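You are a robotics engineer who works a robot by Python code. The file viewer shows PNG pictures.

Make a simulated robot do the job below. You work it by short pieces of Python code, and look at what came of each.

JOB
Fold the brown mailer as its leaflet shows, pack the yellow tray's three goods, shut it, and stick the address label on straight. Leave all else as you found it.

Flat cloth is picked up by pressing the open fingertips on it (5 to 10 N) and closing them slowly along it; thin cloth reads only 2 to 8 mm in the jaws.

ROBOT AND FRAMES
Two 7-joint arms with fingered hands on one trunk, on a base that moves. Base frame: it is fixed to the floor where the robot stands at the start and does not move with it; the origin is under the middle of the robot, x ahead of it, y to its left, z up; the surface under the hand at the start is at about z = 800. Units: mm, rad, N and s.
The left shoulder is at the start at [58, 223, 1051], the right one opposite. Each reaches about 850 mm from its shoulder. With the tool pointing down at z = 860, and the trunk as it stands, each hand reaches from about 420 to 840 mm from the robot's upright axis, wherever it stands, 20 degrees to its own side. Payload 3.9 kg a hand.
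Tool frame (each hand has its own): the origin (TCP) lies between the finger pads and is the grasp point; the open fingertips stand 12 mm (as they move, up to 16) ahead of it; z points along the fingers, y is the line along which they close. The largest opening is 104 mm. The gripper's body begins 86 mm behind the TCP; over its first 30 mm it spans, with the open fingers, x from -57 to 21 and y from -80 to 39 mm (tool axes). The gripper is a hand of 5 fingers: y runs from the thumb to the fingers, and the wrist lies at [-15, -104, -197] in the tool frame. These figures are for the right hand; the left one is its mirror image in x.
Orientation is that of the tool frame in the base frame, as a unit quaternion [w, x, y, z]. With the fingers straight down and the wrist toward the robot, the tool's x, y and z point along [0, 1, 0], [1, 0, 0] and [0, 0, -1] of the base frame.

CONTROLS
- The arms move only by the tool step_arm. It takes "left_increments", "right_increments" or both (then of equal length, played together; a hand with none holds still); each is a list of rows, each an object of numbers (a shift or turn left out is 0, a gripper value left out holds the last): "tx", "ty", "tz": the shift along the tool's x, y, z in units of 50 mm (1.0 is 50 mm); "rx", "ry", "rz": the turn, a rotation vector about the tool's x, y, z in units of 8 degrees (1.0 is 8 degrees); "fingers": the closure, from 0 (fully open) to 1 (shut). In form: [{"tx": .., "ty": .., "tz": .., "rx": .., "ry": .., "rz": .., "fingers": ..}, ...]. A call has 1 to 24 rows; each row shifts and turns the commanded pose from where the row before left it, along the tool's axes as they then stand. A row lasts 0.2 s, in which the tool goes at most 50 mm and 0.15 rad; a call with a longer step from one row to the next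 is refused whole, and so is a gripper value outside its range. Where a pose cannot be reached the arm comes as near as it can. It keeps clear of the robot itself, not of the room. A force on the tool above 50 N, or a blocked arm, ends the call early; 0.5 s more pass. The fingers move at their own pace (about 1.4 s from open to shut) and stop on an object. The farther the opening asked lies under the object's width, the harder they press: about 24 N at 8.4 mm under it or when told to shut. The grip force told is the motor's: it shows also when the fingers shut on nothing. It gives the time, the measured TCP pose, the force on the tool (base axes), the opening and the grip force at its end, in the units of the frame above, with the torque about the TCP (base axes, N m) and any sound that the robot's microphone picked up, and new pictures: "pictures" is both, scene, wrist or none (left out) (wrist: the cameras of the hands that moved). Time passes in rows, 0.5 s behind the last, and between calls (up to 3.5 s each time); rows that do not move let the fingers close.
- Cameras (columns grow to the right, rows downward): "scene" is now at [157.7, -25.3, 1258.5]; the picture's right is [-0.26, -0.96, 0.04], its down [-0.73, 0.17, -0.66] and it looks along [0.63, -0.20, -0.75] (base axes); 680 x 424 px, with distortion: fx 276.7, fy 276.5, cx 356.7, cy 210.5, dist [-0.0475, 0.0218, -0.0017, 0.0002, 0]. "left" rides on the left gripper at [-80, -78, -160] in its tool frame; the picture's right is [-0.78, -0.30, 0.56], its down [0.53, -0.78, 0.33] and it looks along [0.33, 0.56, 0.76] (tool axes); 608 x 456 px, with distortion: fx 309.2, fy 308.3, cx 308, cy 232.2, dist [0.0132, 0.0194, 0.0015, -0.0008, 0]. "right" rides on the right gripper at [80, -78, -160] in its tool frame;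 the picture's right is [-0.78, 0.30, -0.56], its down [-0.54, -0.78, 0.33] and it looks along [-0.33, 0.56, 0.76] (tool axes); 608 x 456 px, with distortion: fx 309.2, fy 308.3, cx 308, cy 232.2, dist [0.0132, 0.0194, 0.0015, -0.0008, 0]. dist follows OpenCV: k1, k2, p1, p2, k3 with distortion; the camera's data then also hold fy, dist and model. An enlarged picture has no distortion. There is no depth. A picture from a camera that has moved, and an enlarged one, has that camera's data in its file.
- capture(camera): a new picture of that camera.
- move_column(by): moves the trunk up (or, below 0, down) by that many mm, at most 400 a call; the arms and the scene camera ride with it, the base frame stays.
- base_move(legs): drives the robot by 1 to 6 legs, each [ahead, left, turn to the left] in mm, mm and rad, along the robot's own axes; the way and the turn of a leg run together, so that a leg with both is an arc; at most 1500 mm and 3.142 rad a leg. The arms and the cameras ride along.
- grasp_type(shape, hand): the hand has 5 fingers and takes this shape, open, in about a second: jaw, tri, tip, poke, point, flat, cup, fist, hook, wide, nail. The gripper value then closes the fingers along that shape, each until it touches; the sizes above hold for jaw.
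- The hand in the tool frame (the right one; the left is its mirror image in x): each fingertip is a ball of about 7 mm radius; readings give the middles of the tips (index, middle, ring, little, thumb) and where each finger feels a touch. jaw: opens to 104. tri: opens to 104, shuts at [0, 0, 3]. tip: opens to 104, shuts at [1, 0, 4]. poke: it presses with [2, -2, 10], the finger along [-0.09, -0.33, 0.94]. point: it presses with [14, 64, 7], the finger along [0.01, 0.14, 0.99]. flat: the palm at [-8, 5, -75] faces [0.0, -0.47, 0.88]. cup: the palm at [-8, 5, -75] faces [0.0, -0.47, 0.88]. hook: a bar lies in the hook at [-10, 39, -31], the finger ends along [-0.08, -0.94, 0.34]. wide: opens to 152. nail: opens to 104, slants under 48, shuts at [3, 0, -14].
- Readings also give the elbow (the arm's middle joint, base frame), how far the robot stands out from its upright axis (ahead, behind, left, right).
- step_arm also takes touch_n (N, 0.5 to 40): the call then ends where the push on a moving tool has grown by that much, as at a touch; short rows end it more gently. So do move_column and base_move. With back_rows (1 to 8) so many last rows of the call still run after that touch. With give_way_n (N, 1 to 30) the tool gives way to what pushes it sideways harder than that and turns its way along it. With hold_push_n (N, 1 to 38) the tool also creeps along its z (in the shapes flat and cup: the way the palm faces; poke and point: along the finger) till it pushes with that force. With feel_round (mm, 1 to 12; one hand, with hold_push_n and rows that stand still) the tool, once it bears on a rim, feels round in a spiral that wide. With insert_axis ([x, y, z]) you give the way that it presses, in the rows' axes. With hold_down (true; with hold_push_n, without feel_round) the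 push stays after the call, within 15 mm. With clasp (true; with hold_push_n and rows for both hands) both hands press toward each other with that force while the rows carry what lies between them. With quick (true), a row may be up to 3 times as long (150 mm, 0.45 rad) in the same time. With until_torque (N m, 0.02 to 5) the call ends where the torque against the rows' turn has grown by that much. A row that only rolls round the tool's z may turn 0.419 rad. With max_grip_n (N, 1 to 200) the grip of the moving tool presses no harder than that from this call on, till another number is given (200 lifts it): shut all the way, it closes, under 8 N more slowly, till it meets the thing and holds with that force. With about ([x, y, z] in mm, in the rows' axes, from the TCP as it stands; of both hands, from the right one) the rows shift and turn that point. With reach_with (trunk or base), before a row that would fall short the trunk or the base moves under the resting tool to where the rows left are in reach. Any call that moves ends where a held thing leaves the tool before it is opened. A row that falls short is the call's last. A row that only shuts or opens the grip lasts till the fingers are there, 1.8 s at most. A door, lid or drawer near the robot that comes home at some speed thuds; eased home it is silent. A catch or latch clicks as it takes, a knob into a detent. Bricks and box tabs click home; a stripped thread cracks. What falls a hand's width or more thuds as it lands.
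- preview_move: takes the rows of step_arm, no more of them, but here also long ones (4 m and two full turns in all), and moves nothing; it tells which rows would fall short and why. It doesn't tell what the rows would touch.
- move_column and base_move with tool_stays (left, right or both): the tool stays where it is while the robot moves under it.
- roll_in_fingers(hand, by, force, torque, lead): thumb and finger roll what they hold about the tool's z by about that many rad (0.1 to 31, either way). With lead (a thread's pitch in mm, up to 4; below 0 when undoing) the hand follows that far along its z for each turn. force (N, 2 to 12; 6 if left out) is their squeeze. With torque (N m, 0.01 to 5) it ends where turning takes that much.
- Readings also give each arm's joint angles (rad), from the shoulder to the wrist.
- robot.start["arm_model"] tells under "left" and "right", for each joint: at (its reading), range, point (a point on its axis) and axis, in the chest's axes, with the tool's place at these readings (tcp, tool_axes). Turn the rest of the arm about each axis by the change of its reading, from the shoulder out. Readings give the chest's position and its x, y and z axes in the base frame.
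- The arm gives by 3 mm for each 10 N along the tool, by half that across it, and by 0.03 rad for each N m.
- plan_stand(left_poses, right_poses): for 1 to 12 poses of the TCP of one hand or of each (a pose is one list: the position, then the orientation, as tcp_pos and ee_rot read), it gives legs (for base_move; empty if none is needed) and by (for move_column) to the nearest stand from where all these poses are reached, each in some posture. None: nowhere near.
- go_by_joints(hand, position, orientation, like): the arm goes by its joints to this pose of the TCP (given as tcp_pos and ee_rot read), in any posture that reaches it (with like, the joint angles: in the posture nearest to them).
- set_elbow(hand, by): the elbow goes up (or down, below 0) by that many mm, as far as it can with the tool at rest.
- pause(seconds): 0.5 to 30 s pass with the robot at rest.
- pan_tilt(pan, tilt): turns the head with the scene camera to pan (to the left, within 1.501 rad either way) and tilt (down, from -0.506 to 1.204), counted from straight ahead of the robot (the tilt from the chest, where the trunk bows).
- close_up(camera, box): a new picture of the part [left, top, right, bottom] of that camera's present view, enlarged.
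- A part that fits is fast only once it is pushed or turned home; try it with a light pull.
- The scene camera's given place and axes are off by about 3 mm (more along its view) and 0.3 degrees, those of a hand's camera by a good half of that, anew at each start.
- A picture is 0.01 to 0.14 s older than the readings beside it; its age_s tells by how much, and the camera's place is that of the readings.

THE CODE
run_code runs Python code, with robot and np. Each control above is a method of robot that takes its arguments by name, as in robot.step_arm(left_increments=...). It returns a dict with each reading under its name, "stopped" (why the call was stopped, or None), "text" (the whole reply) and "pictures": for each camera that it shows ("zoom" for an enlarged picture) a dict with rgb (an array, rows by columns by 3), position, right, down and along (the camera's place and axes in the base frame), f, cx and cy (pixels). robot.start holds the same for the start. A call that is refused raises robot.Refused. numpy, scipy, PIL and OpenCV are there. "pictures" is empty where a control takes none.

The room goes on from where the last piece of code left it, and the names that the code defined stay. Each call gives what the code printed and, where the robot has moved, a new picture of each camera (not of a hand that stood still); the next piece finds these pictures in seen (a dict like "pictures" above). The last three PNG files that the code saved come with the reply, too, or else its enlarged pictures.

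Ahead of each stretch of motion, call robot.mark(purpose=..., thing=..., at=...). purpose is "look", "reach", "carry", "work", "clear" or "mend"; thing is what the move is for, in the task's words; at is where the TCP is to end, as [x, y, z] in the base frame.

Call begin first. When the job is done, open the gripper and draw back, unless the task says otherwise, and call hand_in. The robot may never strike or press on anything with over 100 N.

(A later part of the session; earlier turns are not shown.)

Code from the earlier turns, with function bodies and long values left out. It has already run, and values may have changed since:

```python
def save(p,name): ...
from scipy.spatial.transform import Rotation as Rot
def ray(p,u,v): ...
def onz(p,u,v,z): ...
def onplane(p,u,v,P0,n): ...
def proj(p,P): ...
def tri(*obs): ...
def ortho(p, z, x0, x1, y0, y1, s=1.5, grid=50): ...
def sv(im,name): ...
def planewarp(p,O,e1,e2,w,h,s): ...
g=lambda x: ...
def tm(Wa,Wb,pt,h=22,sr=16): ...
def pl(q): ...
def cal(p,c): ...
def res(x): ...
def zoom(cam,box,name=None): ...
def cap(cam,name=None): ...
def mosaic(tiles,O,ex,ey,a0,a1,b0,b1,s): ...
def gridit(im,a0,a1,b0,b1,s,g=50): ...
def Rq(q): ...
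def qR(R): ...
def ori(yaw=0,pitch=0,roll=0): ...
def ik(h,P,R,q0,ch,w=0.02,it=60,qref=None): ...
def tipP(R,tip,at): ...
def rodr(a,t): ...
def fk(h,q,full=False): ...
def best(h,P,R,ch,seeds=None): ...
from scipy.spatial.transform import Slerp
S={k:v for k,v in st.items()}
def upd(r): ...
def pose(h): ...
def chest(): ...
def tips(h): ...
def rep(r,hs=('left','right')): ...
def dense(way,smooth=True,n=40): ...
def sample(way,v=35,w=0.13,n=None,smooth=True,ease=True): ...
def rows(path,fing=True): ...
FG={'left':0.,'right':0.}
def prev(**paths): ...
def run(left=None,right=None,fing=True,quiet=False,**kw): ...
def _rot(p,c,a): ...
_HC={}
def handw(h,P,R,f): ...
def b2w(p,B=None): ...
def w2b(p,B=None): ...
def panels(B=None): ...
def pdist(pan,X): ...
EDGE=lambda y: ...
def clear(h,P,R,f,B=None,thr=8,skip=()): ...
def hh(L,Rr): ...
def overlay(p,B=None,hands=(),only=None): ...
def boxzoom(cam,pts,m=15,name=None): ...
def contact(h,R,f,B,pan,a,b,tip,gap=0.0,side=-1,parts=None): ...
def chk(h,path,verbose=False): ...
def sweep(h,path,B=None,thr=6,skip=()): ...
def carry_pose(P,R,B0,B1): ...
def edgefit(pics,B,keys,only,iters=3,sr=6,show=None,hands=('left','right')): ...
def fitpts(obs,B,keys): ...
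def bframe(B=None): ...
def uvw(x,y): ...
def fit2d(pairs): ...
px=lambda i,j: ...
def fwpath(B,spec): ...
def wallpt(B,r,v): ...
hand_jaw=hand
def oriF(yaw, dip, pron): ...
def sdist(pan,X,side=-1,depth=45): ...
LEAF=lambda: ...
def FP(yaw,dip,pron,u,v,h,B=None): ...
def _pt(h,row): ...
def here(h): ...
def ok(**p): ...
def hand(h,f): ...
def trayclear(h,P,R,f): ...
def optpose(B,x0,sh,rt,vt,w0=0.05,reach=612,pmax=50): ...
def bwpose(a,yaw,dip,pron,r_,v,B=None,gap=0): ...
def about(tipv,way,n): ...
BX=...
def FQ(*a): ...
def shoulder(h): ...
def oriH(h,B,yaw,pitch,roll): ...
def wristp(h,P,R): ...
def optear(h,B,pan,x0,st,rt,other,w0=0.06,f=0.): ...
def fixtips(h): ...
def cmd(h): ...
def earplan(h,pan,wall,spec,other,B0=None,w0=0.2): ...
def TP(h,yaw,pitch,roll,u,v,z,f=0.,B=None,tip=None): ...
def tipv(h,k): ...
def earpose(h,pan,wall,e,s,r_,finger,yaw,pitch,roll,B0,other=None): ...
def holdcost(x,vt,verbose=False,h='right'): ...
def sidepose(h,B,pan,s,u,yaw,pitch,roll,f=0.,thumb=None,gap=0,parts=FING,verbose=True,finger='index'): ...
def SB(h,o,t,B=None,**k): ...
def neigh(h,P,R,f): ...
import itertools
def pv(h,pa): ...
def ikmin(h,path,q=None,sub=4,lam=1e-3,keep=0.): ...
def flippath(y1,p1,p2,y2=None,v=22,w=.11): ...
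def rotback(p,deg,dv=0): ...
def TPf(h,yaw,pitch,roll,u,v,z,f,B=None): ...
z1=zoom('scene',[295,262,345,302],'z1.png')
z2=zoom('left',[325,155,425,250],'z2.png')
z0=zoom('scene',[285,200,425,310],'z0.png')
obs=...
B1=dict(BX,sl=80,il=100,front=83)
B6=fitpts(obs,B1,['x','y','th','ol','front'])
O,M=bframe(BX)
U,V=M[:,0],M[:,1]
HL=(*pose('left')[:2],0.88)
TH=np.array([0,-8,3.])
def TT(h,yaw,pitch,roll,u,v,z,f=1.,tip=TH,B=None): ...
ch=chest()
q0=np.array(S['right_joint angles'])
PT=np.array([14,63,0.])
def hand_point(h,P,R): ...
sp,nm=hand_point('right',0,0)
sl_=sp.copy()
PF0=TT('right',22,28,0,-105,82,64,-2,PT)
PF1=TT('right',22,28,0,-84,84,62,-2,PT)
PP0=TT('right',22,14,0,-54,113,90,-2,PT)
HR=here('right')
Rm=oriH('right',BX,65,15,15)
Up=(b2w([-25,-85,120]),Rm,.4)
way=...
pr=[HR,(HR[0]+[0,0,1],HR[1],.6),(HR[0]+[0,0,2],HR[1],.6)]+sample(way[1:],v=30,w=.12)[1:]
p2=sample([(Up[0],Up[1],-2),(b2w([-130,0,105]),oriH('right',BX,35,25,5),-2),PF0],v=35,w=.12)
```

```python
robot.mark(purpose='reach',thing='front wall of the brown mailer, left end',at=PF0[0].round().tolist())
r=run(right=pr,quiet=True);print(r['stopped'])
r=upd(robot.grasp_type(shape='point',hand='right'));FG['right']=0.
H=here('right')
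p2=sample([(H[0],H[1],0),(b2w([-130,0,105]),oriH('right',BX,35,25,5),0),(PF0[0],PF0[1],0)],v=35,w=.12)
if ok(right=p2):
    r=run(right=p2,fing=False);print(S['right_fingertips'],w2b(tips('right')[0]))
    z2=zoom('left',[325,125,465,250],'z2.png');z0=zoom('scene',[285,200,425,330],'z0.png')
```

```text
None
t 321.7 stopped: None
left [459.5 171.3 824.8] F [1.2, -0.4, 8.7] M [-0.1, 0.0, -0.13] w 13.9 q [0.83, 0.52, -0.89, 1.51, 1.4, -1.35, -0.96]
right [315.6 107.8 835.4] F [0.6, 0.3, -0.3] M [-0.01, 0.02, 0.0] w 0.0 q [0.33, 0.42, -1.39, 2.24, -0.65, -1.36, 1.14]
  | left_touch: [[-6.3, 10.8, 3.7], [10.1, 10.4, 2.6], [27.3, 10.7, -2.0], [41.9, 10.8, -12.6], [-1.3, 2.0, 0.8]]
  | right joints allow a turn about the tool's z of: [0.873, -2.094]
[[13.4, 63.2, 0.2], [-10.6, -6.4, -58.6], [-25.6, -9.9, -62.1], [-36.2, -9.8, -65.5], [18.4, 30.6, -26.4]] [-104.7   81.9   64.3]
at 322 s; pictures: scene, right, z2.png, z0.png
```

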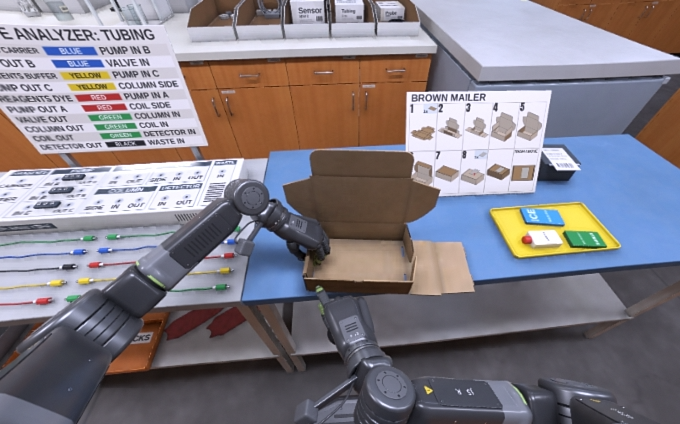

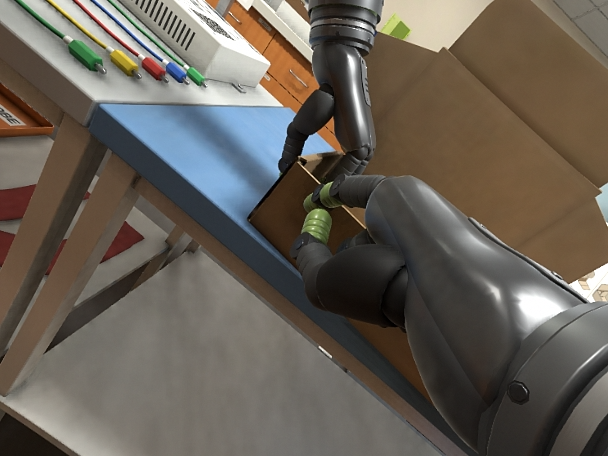

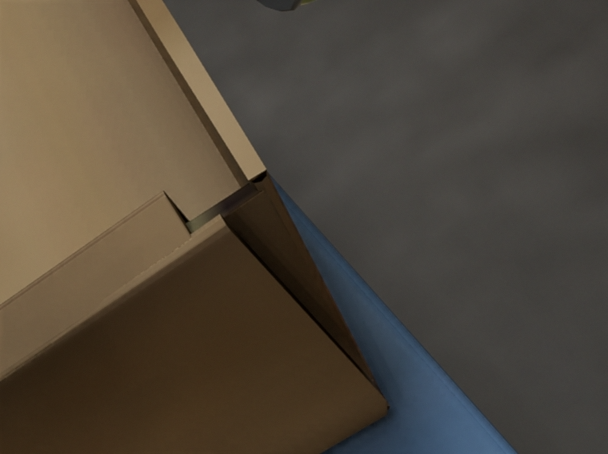

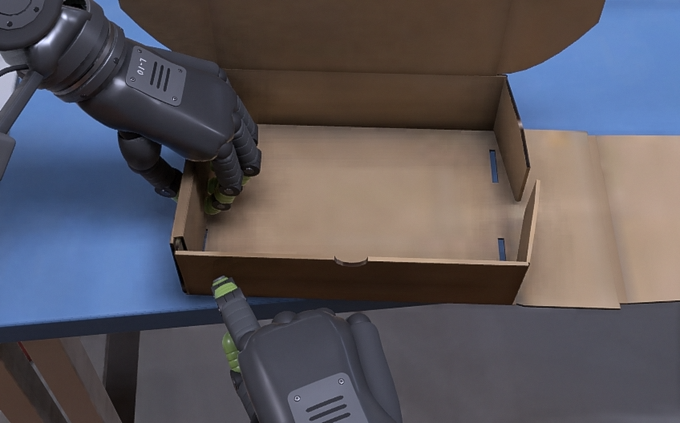

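```python
H=here('right');HLc=here('left')
pa=sample([(H[0],H[1],0),(PF1[0]+U*1,PF1[1],0)],n=6,ease=False);pa+=[pa[-1]]*2
robot.mark(purpose='work',thing='front wall of the brown mailer',at=PF1[0].round().tolist())
r=upd(robot.step_arm(left_increments=rows([HLc]*len(pa)),right_increments=rows(pa,False),max_grip_n=9,touch_n=11));rep(r);print(S['left_finger_force'],w2b(tips('right')[0]),[w2b(t).round(1) for t in tips('left')])
z2=zoom('left',[325,125,465,250],'z2.png');z0=zoom('scene',[285,200,425,330],'z0.png')
```

```text
t 323.9 stopped: None
left [461.  172.8 822.1] F [3.5, -1.4, 3.9] M [-0.07, -0.01, 0.02] w 12.9 q [0.83, 0.52, -0.89, 1.51, 1.39, -1.34, -0.96]
right [336.9 108.5 835.1] F [-6.1, 0.8, 3.6] M [0.07, -0.37, 0.18] w 0.0 q [0.36, 0.42, -1.35, 2.2, -0.61, -1.31, 1.15]
  | left_mean force: [3.44, -0.11, 4.41]
  | left_touch: [[-6.3, 10.5, 4.2], [11.8, 10.4, 4.5], -, -, [-0.2, 2.2, 1.8]]
  | right_mean force: [-6.31, -0.67, 3.83]
  | right_touch: [[10.8, 67.7, 6.5], -, -, -, -]
  | left joints allow a turn about the tool's z of: [2.269, -2.618]
  | right joints allow a turn about the tool's z of: [1.047, -2.094]
9.1 [-85.   84.   62.8] [array([-16.4, 106.2,  17. ]), array([  1.2, 106.1,  17.3]), array([ 16.8, 103.1,  22.6]), array([ 31.5, 103.8,  34.2]), array([ -9.6, 126.4,  20.5])]
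at 324 s; pictures: scene, right, z2.png, z0.png
```

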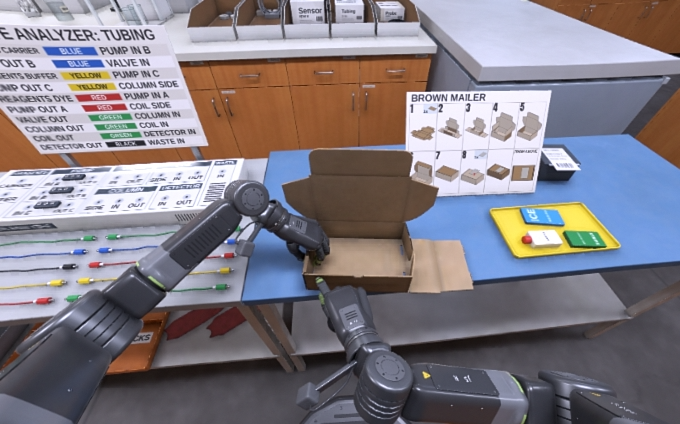

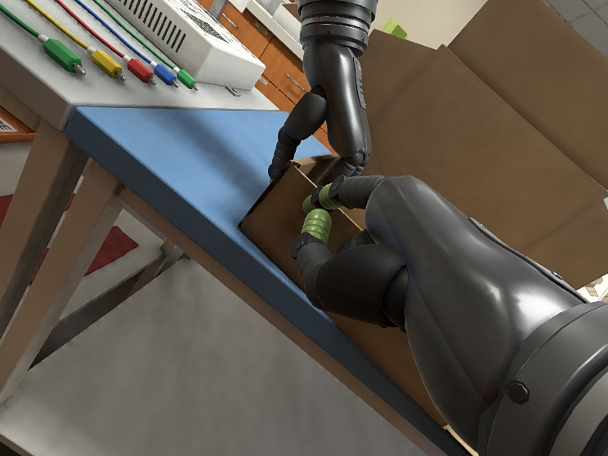

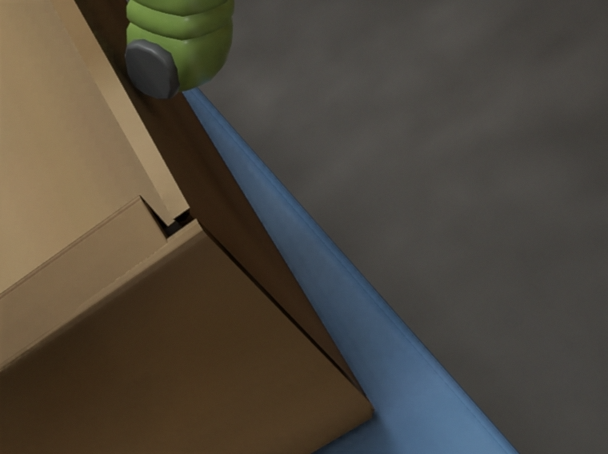

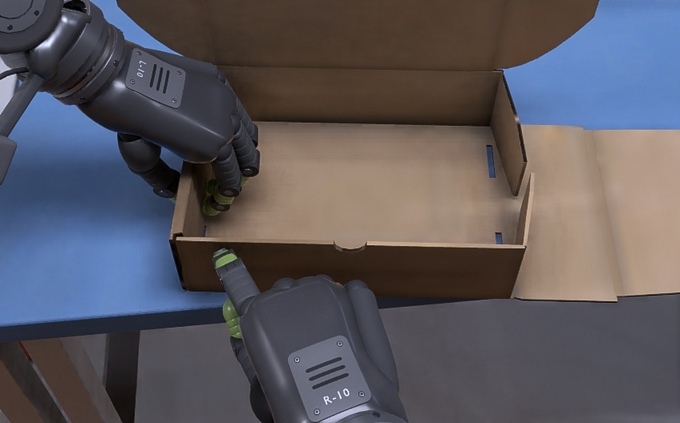

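```python
print(w2b(onz(z0,181,233,877.5)),w2b(onz(z0,189,180,877.5)),w2b(onz(z2,155,218,877.5)),w2b(onz(z2,20,325,877.5)))
vs=114.5
H=here('right');H=(H[0],H[1],0)
P1=TT('right',22,24,0,-92,90,82,0,PT);P2=TT('right',22,17,0,-72,108,97,0,PT);P3=TT('right',22,14,0,-53,vs,89,0,PT)
pa=sample([H,(H[0]-U*6+[0,0,4],H[1],0),P1,P2,P3],v=18,w=.1);print(len(pa));sweep('right',[(p[0],p[1],-2) for p in pa[2:]],dict(BX,front=90),thr=8)
print(min(hh((*pose('left')[:2],.88),(p[0],p[1],-2)) for p in pa))
if ok(right=pa):
    robot.mark(purpose='work',thing="top of the left side wall (tabs into slots)",at=(P3[0]-[0,0,8]).round().tolist())
    r=run(right=pa,fing=False);print(w2b(tips('right')[0]))
    z2=zoom('left',[290,125,430,265],'z2.png');z0=zoom('right',[250,120,400,250],'z0.png')
```

```text
[-71.  114.2  77. ] [-29.8 114.3  77. ] [-71.9 116.   77. ] [-51.2 117.3  77. ]
7
right near {'ol': (6.9, 'index', 4), 'sl': (6.1, 'index', 4), 'il': (6.2, 'index', 4)}
(22, 'palm', 'index')
t 326.1 stopped: None
left [461.3 172.7 821.8] F [1.0, -1.3, 5.8] M [-0.05, 0.01, -0.01] w 12.3 q [0.83, 0.52, -0.89, 1.51, 1.4, -1.34, -0.96]
right [364.2 134.8 872.6] F [0.3, 0.3, 0.2] M [-0.02, -0.01, 0.0] w 0.0 q [0.52, 0.22, -1.18, 2.17, -0.17, -1.6, 0.91]
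  | left_touch: [[-6.4, 11.3, 4.2], [10.9, 11.4, 3.9], -, -, [-0.9, 1.5, 1.1]]
  | right joints allow a turn about the tool's z of: [0.698, -4.712]
[-53.2 114.3  87.1]
at 326 s; pictures: scene, right, z2.png, z0.png
```

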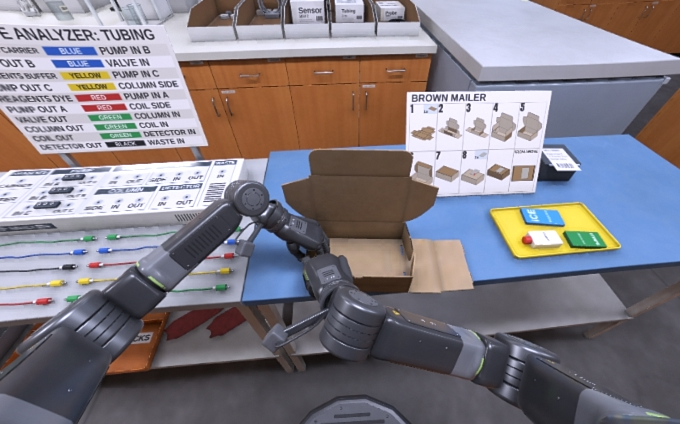

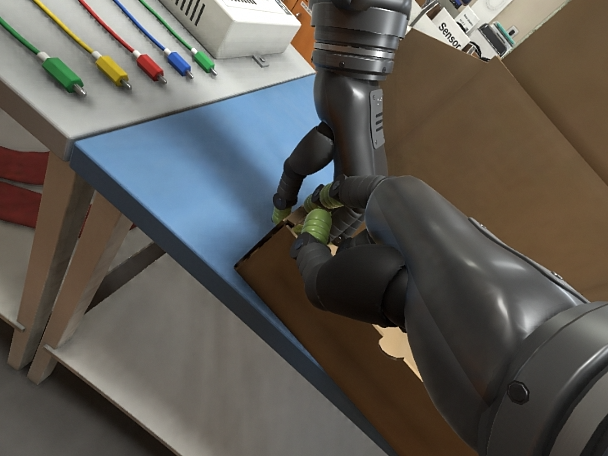

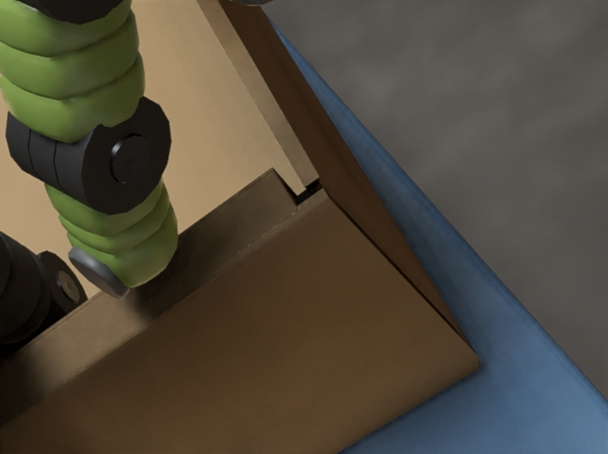

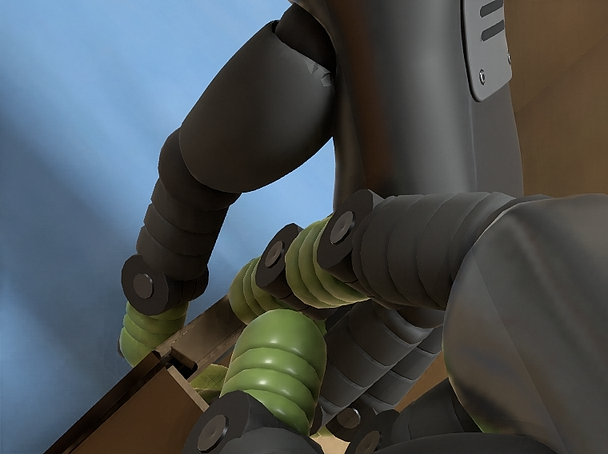

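```python
H=here('right');H=(H[0],H[1],0);E=(H[0]+[0,0,-16]-V*0.7,H[1],0)
pa=sample([H,E],n=10,ease=False)+[E]*2
r=run(right=pa,fing=False,touch_n=27);print(w2b(tips('right')[0]),S['right_fingertips'][0],[w2b(t).round(1) for t in tips('left')])
z2=zoom('left',[290,125,430,265],'z2.png');z0=zoom('right',[250,120,400,250],'z0.png')
```

```text
t 329.1 stopped: None
left [461.1 172.7 821.9] F [2.3, 0.2, 4.4] M [-0.06, -0.02, 0.01] w 12.3 q [0.83, 0.52, -0.89, 1.51, 1.39, -1.34, -0.96]
right [362.9 135.7 863.2] F [-2.5, -0.4, 8.8] M [0.27, -0.47, 0.06] w 0.0 q [0.49, 0.23, -1.19, 2.15, -0.2, -1.54, 0.93]
  | left_mean force: [2.66, -0.4, 4.6]
  | left_touch: [[-5.7, 10.7, 3.9], [11.3, 11.3, 4.2], -, -, [-0.6, 1.8, 1.1]]
  | right_mean force: [-1.95, -0.45, 7.56]
  | right_touch: [[12.5, 63.7, 2.9], -, -, -, -]
  | right joints allow a turn about the tool's z of: [0.873, -4.712]
[-52.9 116.   80.9] [14.2, 65.6, -0.9] [array([-16.3, 106.2,  16.8]), array([  1.3, 106. ,  17. ]), array([ 16.8, 103. ,  22.3]), array([ 31.6, 103.6,  33.9]), array([-10.4, 126.7,  21. ])]
at 329 s; pictures: scene, right, z2.png, z0.png
```

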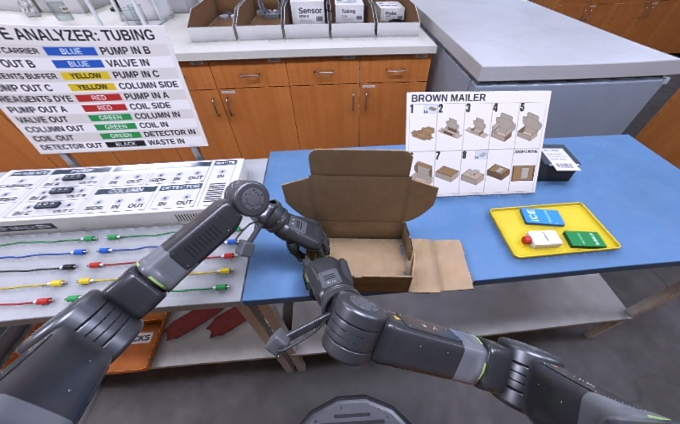

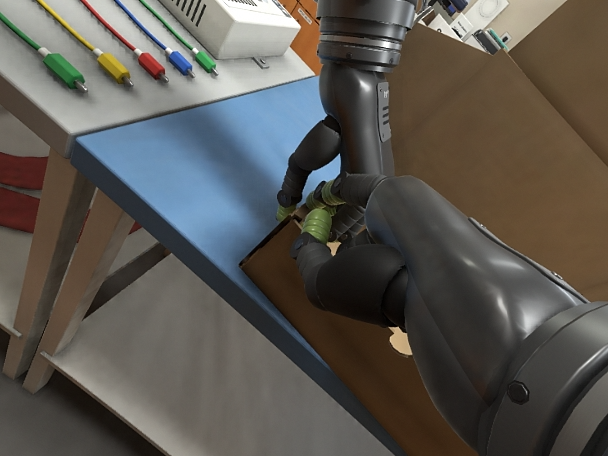

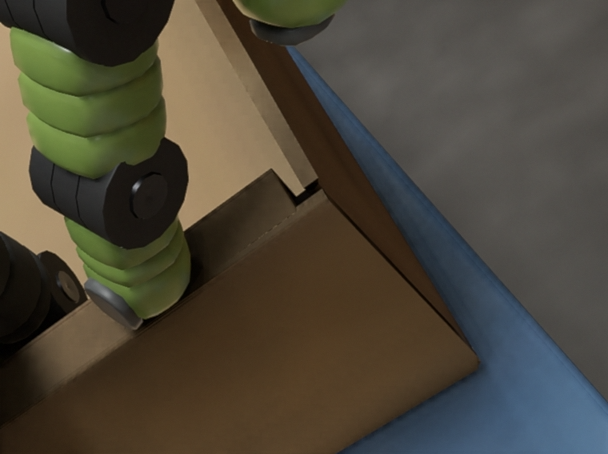

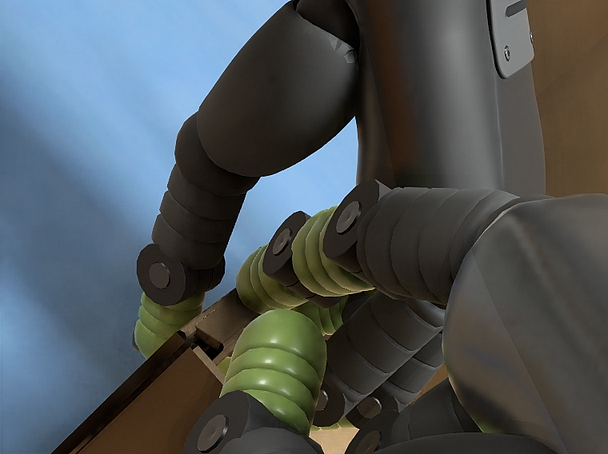

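```python
H=here('right');H=(H[0],H[1],0);E1=(H[0]+[0,0,-3]-V*3.,H[1],0);E=(H[0]+[0,0,-19]-V*4.5-U*2,H[1],0)
pa=sample([H,E1],n=2,ease=False)+sample([E1,E],n=8,ease=False)[1:]+[E]*2
r=run(right=pa,fing=False,touch_n=20);print(w2b(tips('right')[0]),S['right_fingertips'][0],[w2b(t).round(1) for t in tips('left')])
z2=zoom('left',[290,125,430,265],'z2.png');z0=zoom('right',[250,120,400,250],'z0.png')
```

```text
t 332.0 stopped: None
left [460.8 172.9 822.1] F [5.0, -1.2, 3.4] M [-0.07, -0.02, 0.04] w 11.6 q [0.83, 0.52, -0.89, 1.5, 1.39, -1.34, -0.96]
right [362.6 136.8 856.6] F [-3.1, 3.6, 25.8] M [0.74, -1.48, 0.27] w 0.0 q [0.46, 0.27, -1.2, 2.15, -0.26, -1.46, 0.96]
  | left_mean force: [4.53, -0.72, 3.56]
  | left_touch: [[-6.3, 11.1, 4.2], [11.8, 11.0, 4.3], -, -, [-0.5, 1.8, 0.8]]
  | right_mean force: [-2.52, 3.11, 25.34]
  | right_touch: [[13.8, 66.3, 0.0], -, -, -, -]
  | right joints allow a turn about the tool's z of: [0.873, -4.712]
[-51.9 117.1  80.6] [13.4, 68.8, -2.8] [array([-16.6, 106.3,  17. ]), array([  1. , 106.2,  17.3]), array([ 16.5, 103.2,  22.6]), array([ 31.3, 103.9,  34.2]), array([-10.7, 126.9,  21.2])]
at 332 s; pictures: scene, right, z2.png, z0.png
```

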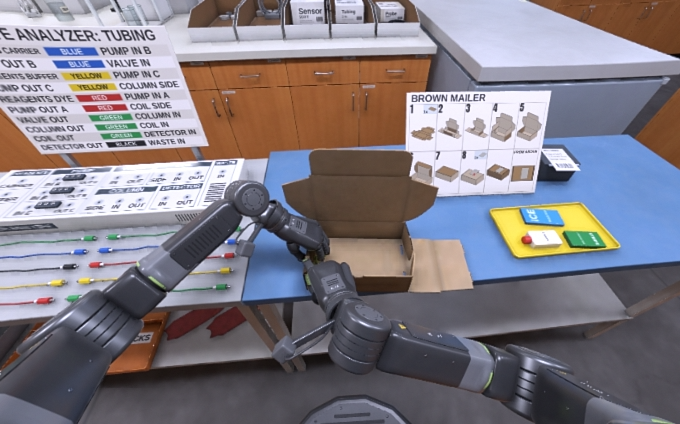

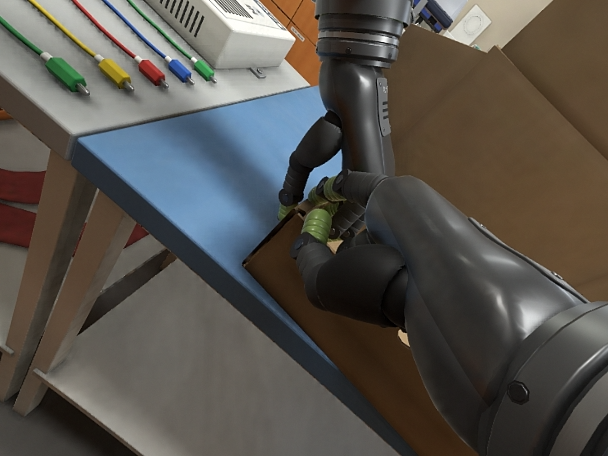

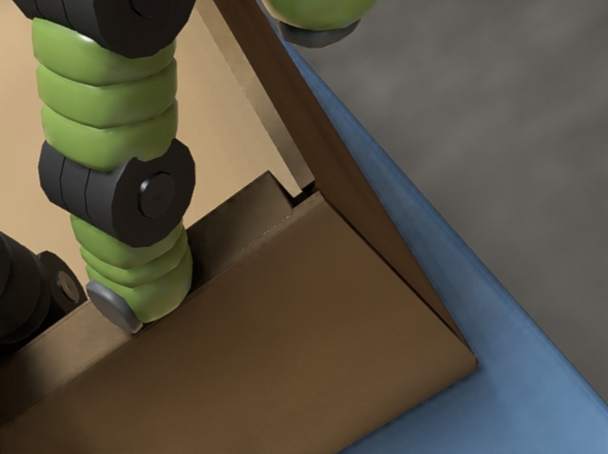

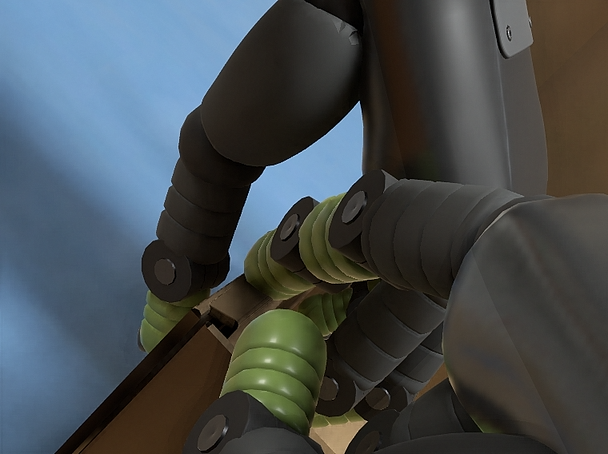

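```python
print([k for k in S if not any(x in k for x in('left_','right_'))])
z0=zoom('right',[280,195,330,235],'z0.png');z2=zoom('left',[335,150,385,190],'z2.png')
```

```text
['stopped', 'text', 't', 'trunk travel left (down, up)', 'robot x, y, heading', 'stands out', 'chest position', 'chest axes', 'head pan, tilt', 'pictures', 'arm_model', 'right hand out of reach, approached as far as the arm can', "left joints allow a turn about the tool's z of", "right joints allow a turn about the tool's z of", 'stopped in row 7 (left hand)', 'stopped in row 9 (left hand)']
at 332 s; pictures: z0.png, z2.png
```

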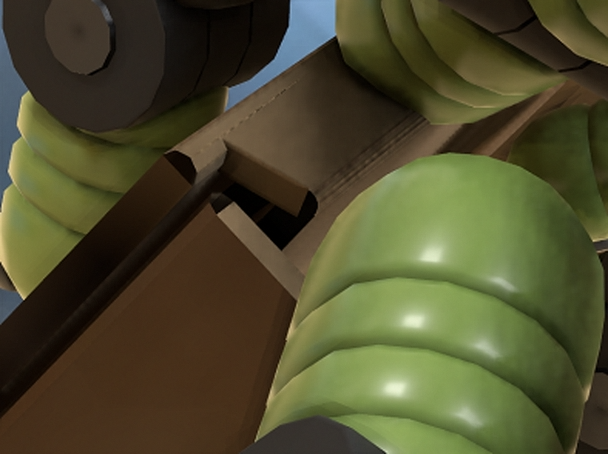

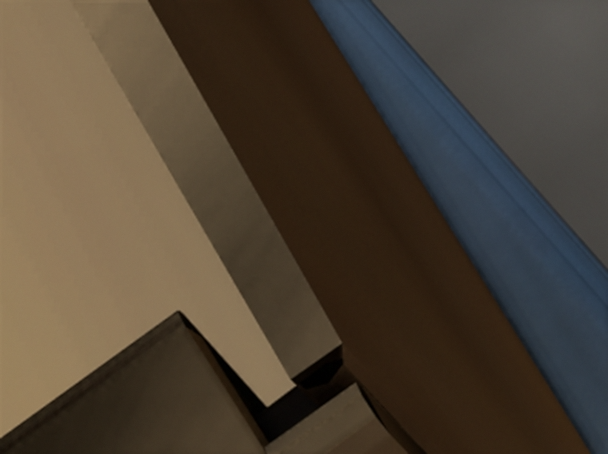

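```python
print(z0['position'],w2b(z0['position']),w2b(z2['position']))
for nm_,a,b in[('strip inner top',(309,190),(178,311)),('strip outer top',(227,146),(268,443)),('front wall inner top',(233,203),(291,379)),('front wall outer top',(216,213),(342,344))]:
    t=tri((z0,*a),(z2,*b));X=t[0] if isinstance(t,tuple) else t
    print(nm_,w2b(X).round(1),t[1] if isinstance(t,tuple) else '',[w2b(onplane(z0,*a,b2w([u,0,0]),U)).round(1) for u in(-71,)])
print(w2b(tips('right')[0]))
```

```text
[219.7 167.1 986.6] [-250.9  101.1  186.1] [-91.9 195.  184. ]
strip inner top [-73.4 111.8  78.1] 1.123406990105202 [array([-71. , 112.7,  75.6])]
strip outer top [-73.4 117.3  75.7] 0.8574632738239077 [array([-71. , 118.1,  73.5])]
front wall inner top [-75.1 114.5  74.4] 0.8757979203527876 [array([-71. , 115.5,  71. ])]
front wall outer top [-77.4 114.6  74.5] 0.8596898929649777 [array([-71. , 115.8,  69.6])]
[-51.9 117.1  80.6]
at 332 s; pictures: none, as the robot has not moved
```

```python
H=here('right');H=(H[0],H[1],0);print(w2b(H[0]+H[1]@PT))
A1=TT('right',22,12,0,-55,111.7,88.5,0,PT);A2=TT('right',22,12,0,-55,111.0,79,0,PT)
pa=sample([H,A1],n=4,ease=False)+[A1]+sample([A1,A2],n=4,ease=False)[1:]+[A2]
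robot.mark(purpose='mend',thing="top of the left side wall (tabs into slots)",at=A2[0].round().tolist())
r=run(right=pa,fing=False);print(w2b(tips('right')[0]),S['right_fingertips'][0])
z2=zoom('left',[290,125,430,265],'z2.png');z0=zoom('right',[250,120,400,250],'z0.png')
```

```text
[-54.8 108.8  54.2]
t 334.4 stopped: None
left [460.6 173.6 821.4] F [-0.5, 2.2, 4.6] M [-0.08, -0.01, 0.03] w 11.5 q [0.83, 0.52, -0.89, 1.51, 1.4, -1.35, -0.96]
right [361.1 130.  866.3] F [-1.5, -3.1, 1.2] M [0.06, -0.1, -0.09] w 0.0 q [0.51, 0.22, -1.16, 2.17, -0.14, -1.61, 0.91]
  | left_touch: [[-7.1, 10.7, 4.0], [10.6, 11.0, 4.8], -, -, [-2.3, 1.4, 0.9]]
  | right_touch: [[18.8, 69.2, 4.2], -, -, -, -]
  | right joints allow a turn about the tool's z of: [0.698, -4.538]
[-53.6 109.4  79.4] [13.6, 64.7, 0.1]
at 334 s; pictures: scene, right, z2.png, z0.png
```

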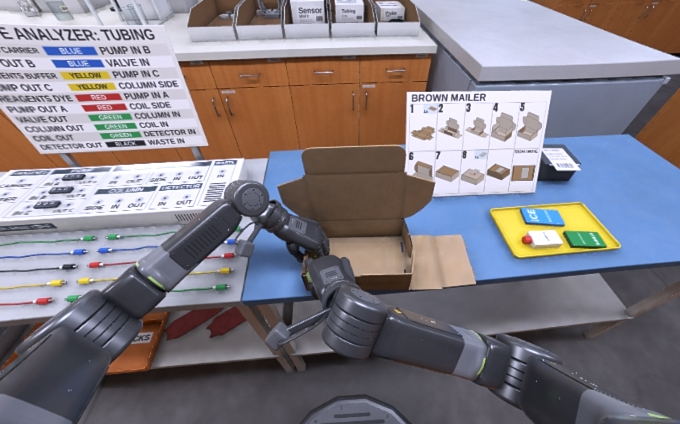

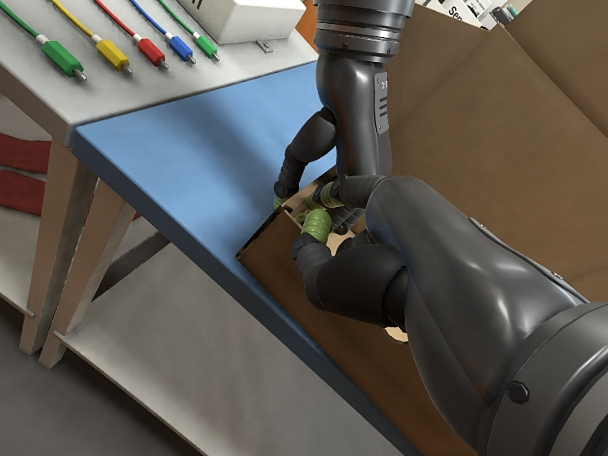

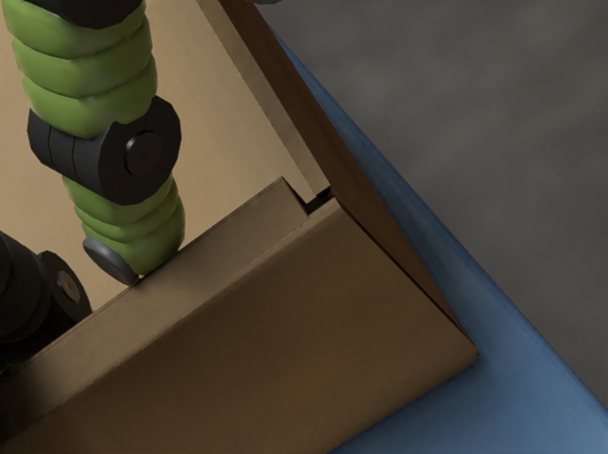

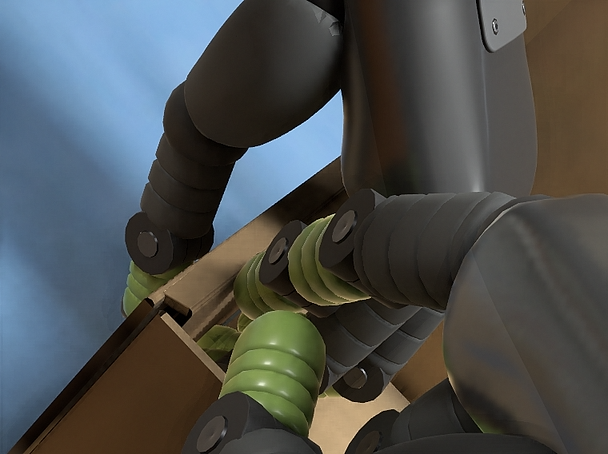

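```python
t=tri((z0,192,312),(z2,284,177));print(w2b(t[0]).round(1),t[1])
for uv in[(284,177),(185,248),(100,312)]: print(w2b(onz(z2,*uv,800.5+78.1)).round(1))
for uv in[(308,217),(200,300),(60,405)]: print('outer',w2b(onz(z2,*uv,800.5+75.7)).round(1))
zs=zoom('scene',[355,215,485,305],'zs.png');sv(overlay(zs,dict(BX,front=90)),'zs.png')
print([w2b(t).round(1) for t in tips('left')])
```

```text
[-74.8 114.4  77.6] 0.24094239802621734
[-74.8 114.5  78.1]
[-58.4 114.4  78.1]
[-43.1 114.8  78.1]
outer [-74.5 120.2  75.7]
outer [-56.5 121.2  75.7]
outer [-30.9 122.3  75.7]
[array([-16.9, 107. ,  16.3]), array([  0.7, 106.9,  16.5]), array([ 16.3, 103.9,  21.7]), array([ 31.1, 104.5,  33.3]), array([-13.3, 127.2,  18.8])]
at 334 s; pictures: zs.png
```

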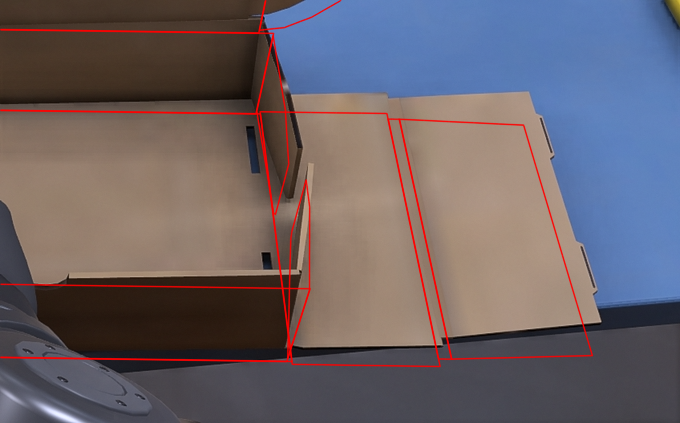

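```python
H=here('right');H=(H[0],H[1],0)
A0=TT('right',22,15,0,-56,111,88,0,PT);A1=TT('right',22,16,0,-56,115.0,88,0,PT);A2=TT('right',22,16,0,-56,114.2,78,0,PT)
pa=sample([H,A0],n=2,ease=False)+[A1,A1]+sample([A1,A2],n=4,ease=False)[1:]+[A2]*2
r=run(right=pa,fing=False);print(w2b(tips('right')[0]),S['right_fingertips'][0])
z2=zoom('left',[290,125,430,265],'z2.png');z0=zoom('right',[250,120,400,250],'z0.png')
```

```text
t 336.7 stopped: None
left [460.4 173.3 821.2] F [0.0, 0.8, 3.7] M [-0.04, 0.0, 0.01] w 11.5 q [0.83, 0.52, -0.89, 1.51, 1.4, -1.34, -0.96]
right [361.7 136.7 863.3] F [-0.3, 0.7, 4.5] M [0.13, -0.18, 0.01] w 0.0 q [0.48, 0.24, -1.21, 2.16, -0.24, -1.52, 0.94]
  | left_mean force: [0.21, 0.33, 4.46]
  | left_touch: [[-5.8, 11.5, 3.6], [11.1, 11.2, 4.1], -, -, [-0.4, 2.6, 0.7]]
  | right_mean force: [-0.64, 0.67, 3.96]
  | right_touch: [[13.5, 63.0, 3.2], -, -, -, -]
  | right joints allow a turn about the tool's z of: [0.873, -4.712]
[-55.7 115.6  82.4] [13.5, 64.1, -0.9]
at 337 s; pictures: scene, right, z2.png, z0.png
```

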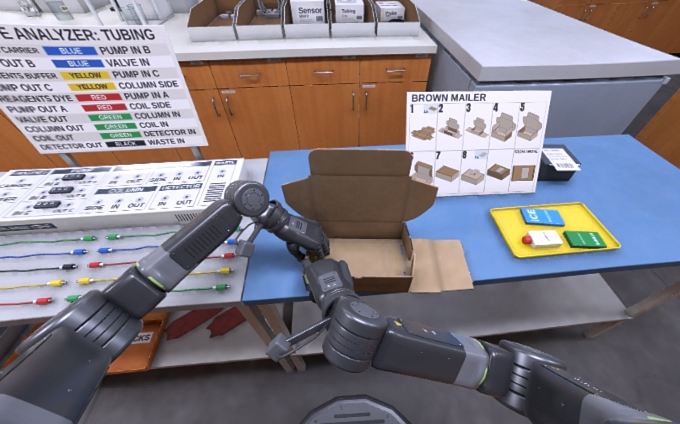

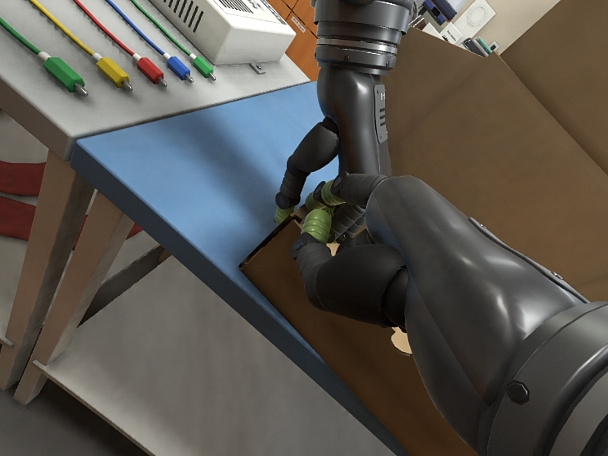

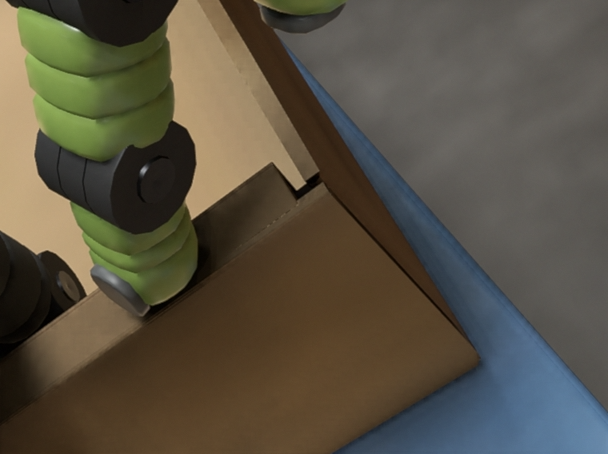

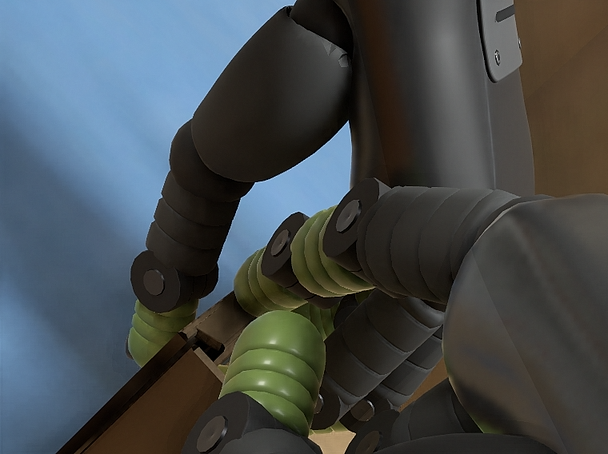

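```python
H=here('right');H=(H[0],H[1],0);HLc=here('left')
E=TT('right',22,16,10,-58,107.8,45,0,PT)
pa=about(PT,[H,E],12)+[E]*2
print(min(hh((*pose('left')[:2],.88),(p[0]+[0,0,max(0,81-w2b(p[0]+p[1]@PT)[2])],p[1],-2)) for p in pa))
r=upd(robot.step_arm(left_increments=rows([HLc]*len(pa)),right_increments=rows(pa,False),max_grip_n=5,touch_n=30));rep(r);print(w2b(tips('right')[0]),S['right_fingertips'][0],[w2b(t).round(1) for t in tips('left')])
z2=zoom('left',[290,125,430,265],'z2.png');z0=zoom('right',[250,120,400,250],'z0.png')
```

```text
(25, 'palm', 'index')
t 340.1 stopped: None
left [458.6 172.2 821.3] F [1.2, 0.0, 3.4] M [-0.04, -0.02, 0.02] w 11.6 q [0.83, 0.52, -0.89, 1.51, 1.39, -1.34, -0.96]
right [359.9 135.1 846.4] F [-1.1, 4.3, 31.3] M [0.9, -1.8, 0.32] w 0.0 q [0.4, 0.39, -1.16, 2.17, -0.23, -1.19, 1.06]
  | left_mean force: [2.34, -0.79, 2.34]
  | left_touch: [[-5.8, 10.9, 4.0], [10.9, 10.7, 4.3], -, -, [0.3, 2.0, 2.0]]
  | right_mean force: [-2.16, 3.77, 30.61]
  | right_touch: [[15.3, 70.5, -2.6], -, -, -, -]
  | left joints allow a turn about the tool's z of: [2.269, -2.618]
  | right joints allow a turn about the tool's z of: [1.047, -1.396]
[-55.1 117.3  79. ] [16.9, 72.1, -4.1] [array([-18.8, 105.5,  16.2]), array([ -1.2, 105.4,  16.4]), array([ 14.4, 102.3,  21.7]), array([ 29.8, 103.7,  32.7]), array([-12.2, 126.9,  18.8])]
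at 340 s; pictures: scene, right, z2.png, z0.png
```

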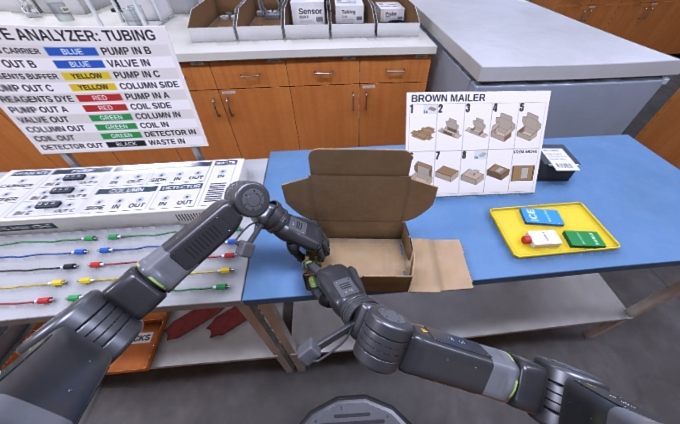

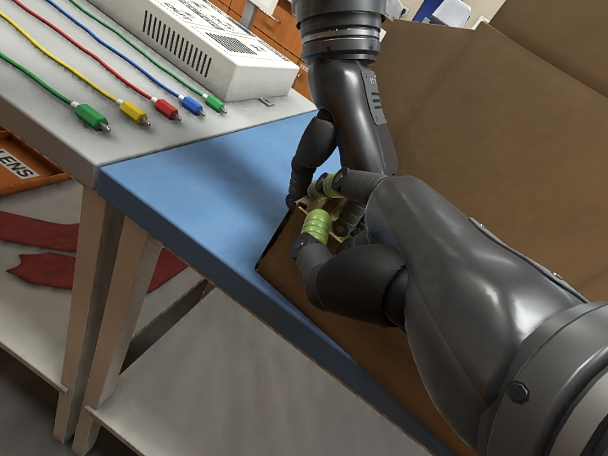

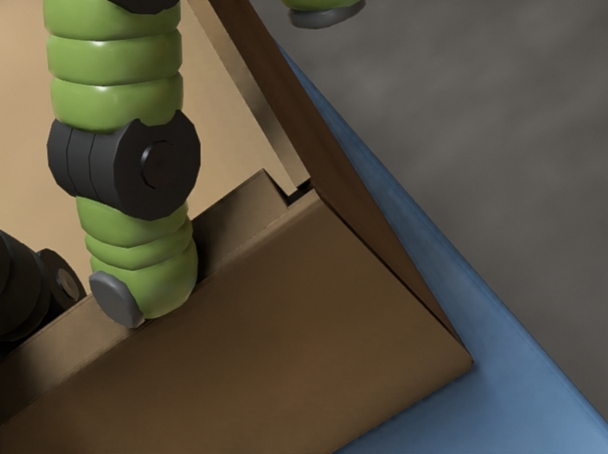

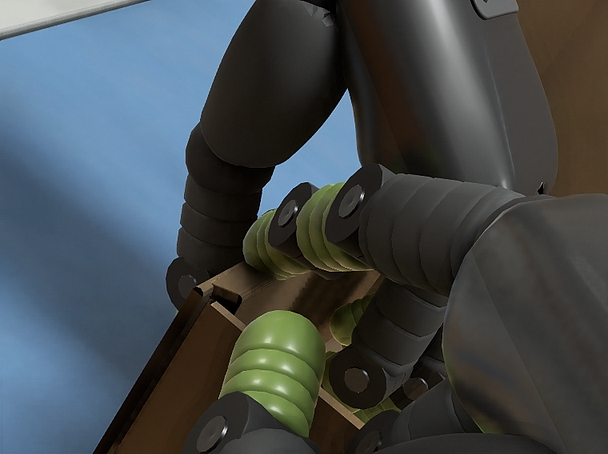

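```python
za=zoom('scene',[452,258,484,296],'za.png');zb=zoom('scene',[395,232,425,280],'zb.png');zc=zoom('right',[290,195,360,250],'zc.png')
```

```text
at 340 s; pictures: za.png, zb.png, zc.png
```

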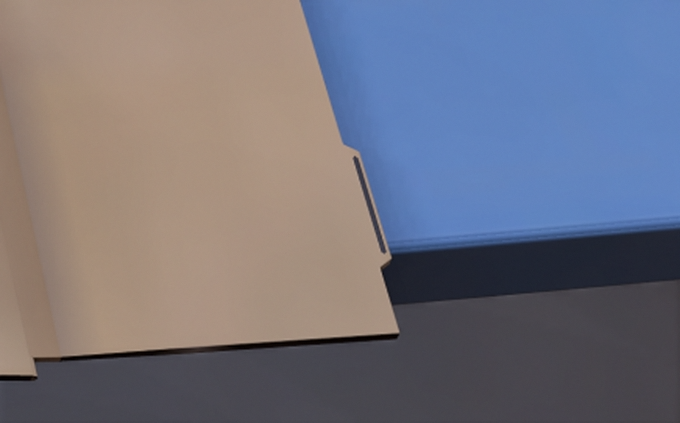

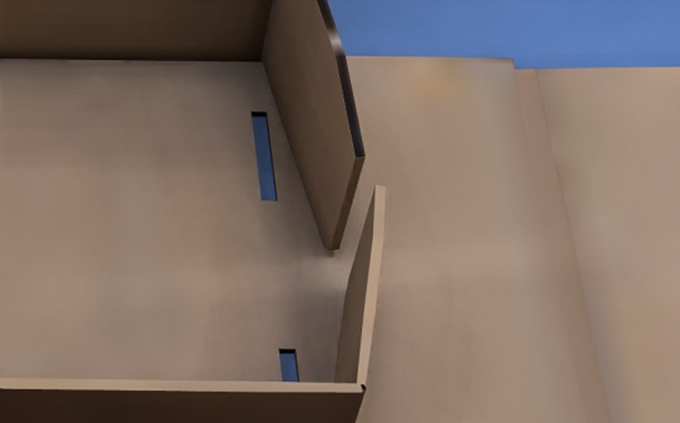

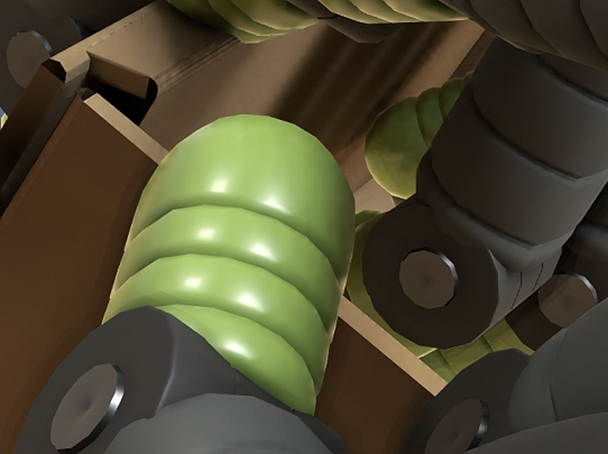

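```python
z0=zoom('scene',[275,140,480,300],'z0.png');z1=zoom('left',[150,0,400,240],'z1.png')
sv(overlay(z0,dict(BX,front=90)),'z0o.png')
```

```text
at 340 s; pictures: z0.png, z1.png, z0o.png
```

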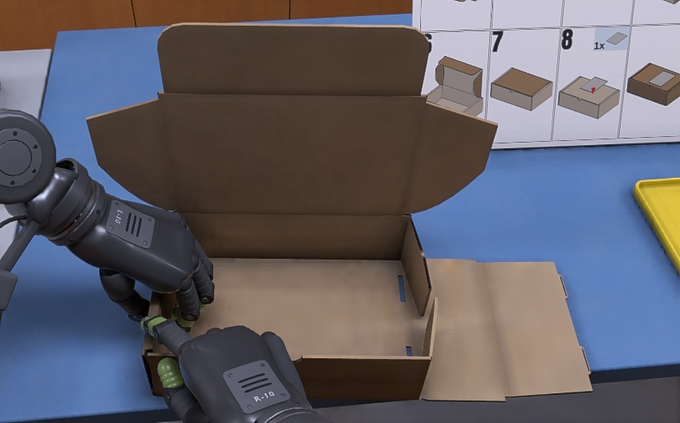

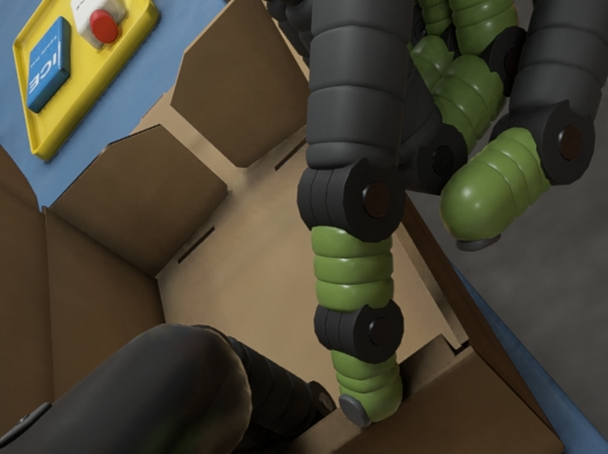

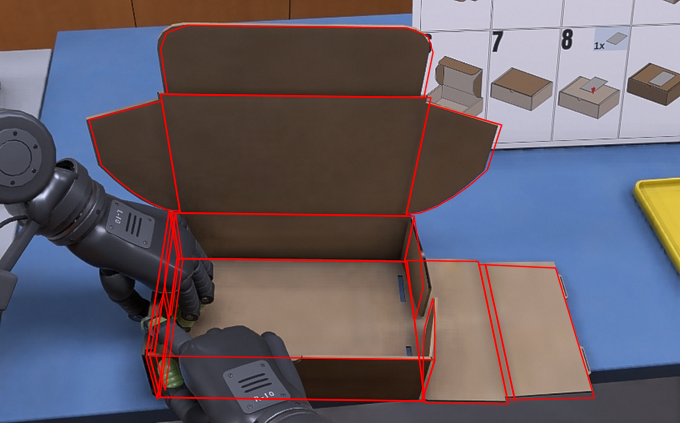

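```python
print(S['left_fingertips'])
HLc=here('left');E=(HLc[0],HLc[1],0.76)
r=run(left=[HLc,(HLc[0],HLc[1],.85),E,E,E,E]);print(S['left_fingertips'],[w2b(t).round(1) for t in tips('left')],w2b(tips('right')[0]))
z2=zoom('left',[290,125,430,265],'z2.png');zc=zoom('right',[290,195,360,250],'zc.png')
```

```text
[[-6.0, 16.4, 4.1], [11.6, 16.5, 3.9], [27.2, 19.3, -1.4], [42.7, 17.5, -12.3], [0.6, -5.1, 2.2]]
t 342.7 stopped: None
left [460.4 174.  819.3] F [0.1, 0.8, 0.4] M [0.02, 0.02, -0.01] w 25.4 q [0.83, 0.51, -0.89, 1.49, 1.39, -1.34, -0.97]
right [359.2 135.2 847.7] F [-0.1, 6.4, 30.6] M [0.78, -1.75, 0.41] w 0.0 q [0.4, 0.39, -1.16, 2.17, -0.22, -1.19, 1.06]
  | left_mean force: [0.46, -0.29, 0.56]
  | right_mean force: [-0.66, 6.27, 31.07]
  | right_touch: [[12.9, 70.2, -1.6], -, -, -, -]
  | left joints allow a turn about the tool's z of: [2.269, -2.618]
[[-6.2, 20.0, 4.7], [10.6, 20.0, 4.3], [27.4, 20.0, -0.1], [42.2, 21.7, -12.3], [0.2, -19.7, 2.3]] [array([-17.4, 103.9,  13.4]), array([ -0.6, 103.8,  13.8]), array([ 16.2, 103.6,  18.2]), array([ 31.1, 101.4,  30.3]), array([-10.8, 143.4,  17.2])] [-56.1 116.1  79.5]
at 343 s; pictures: scene, left, z2.png, zc.png
```

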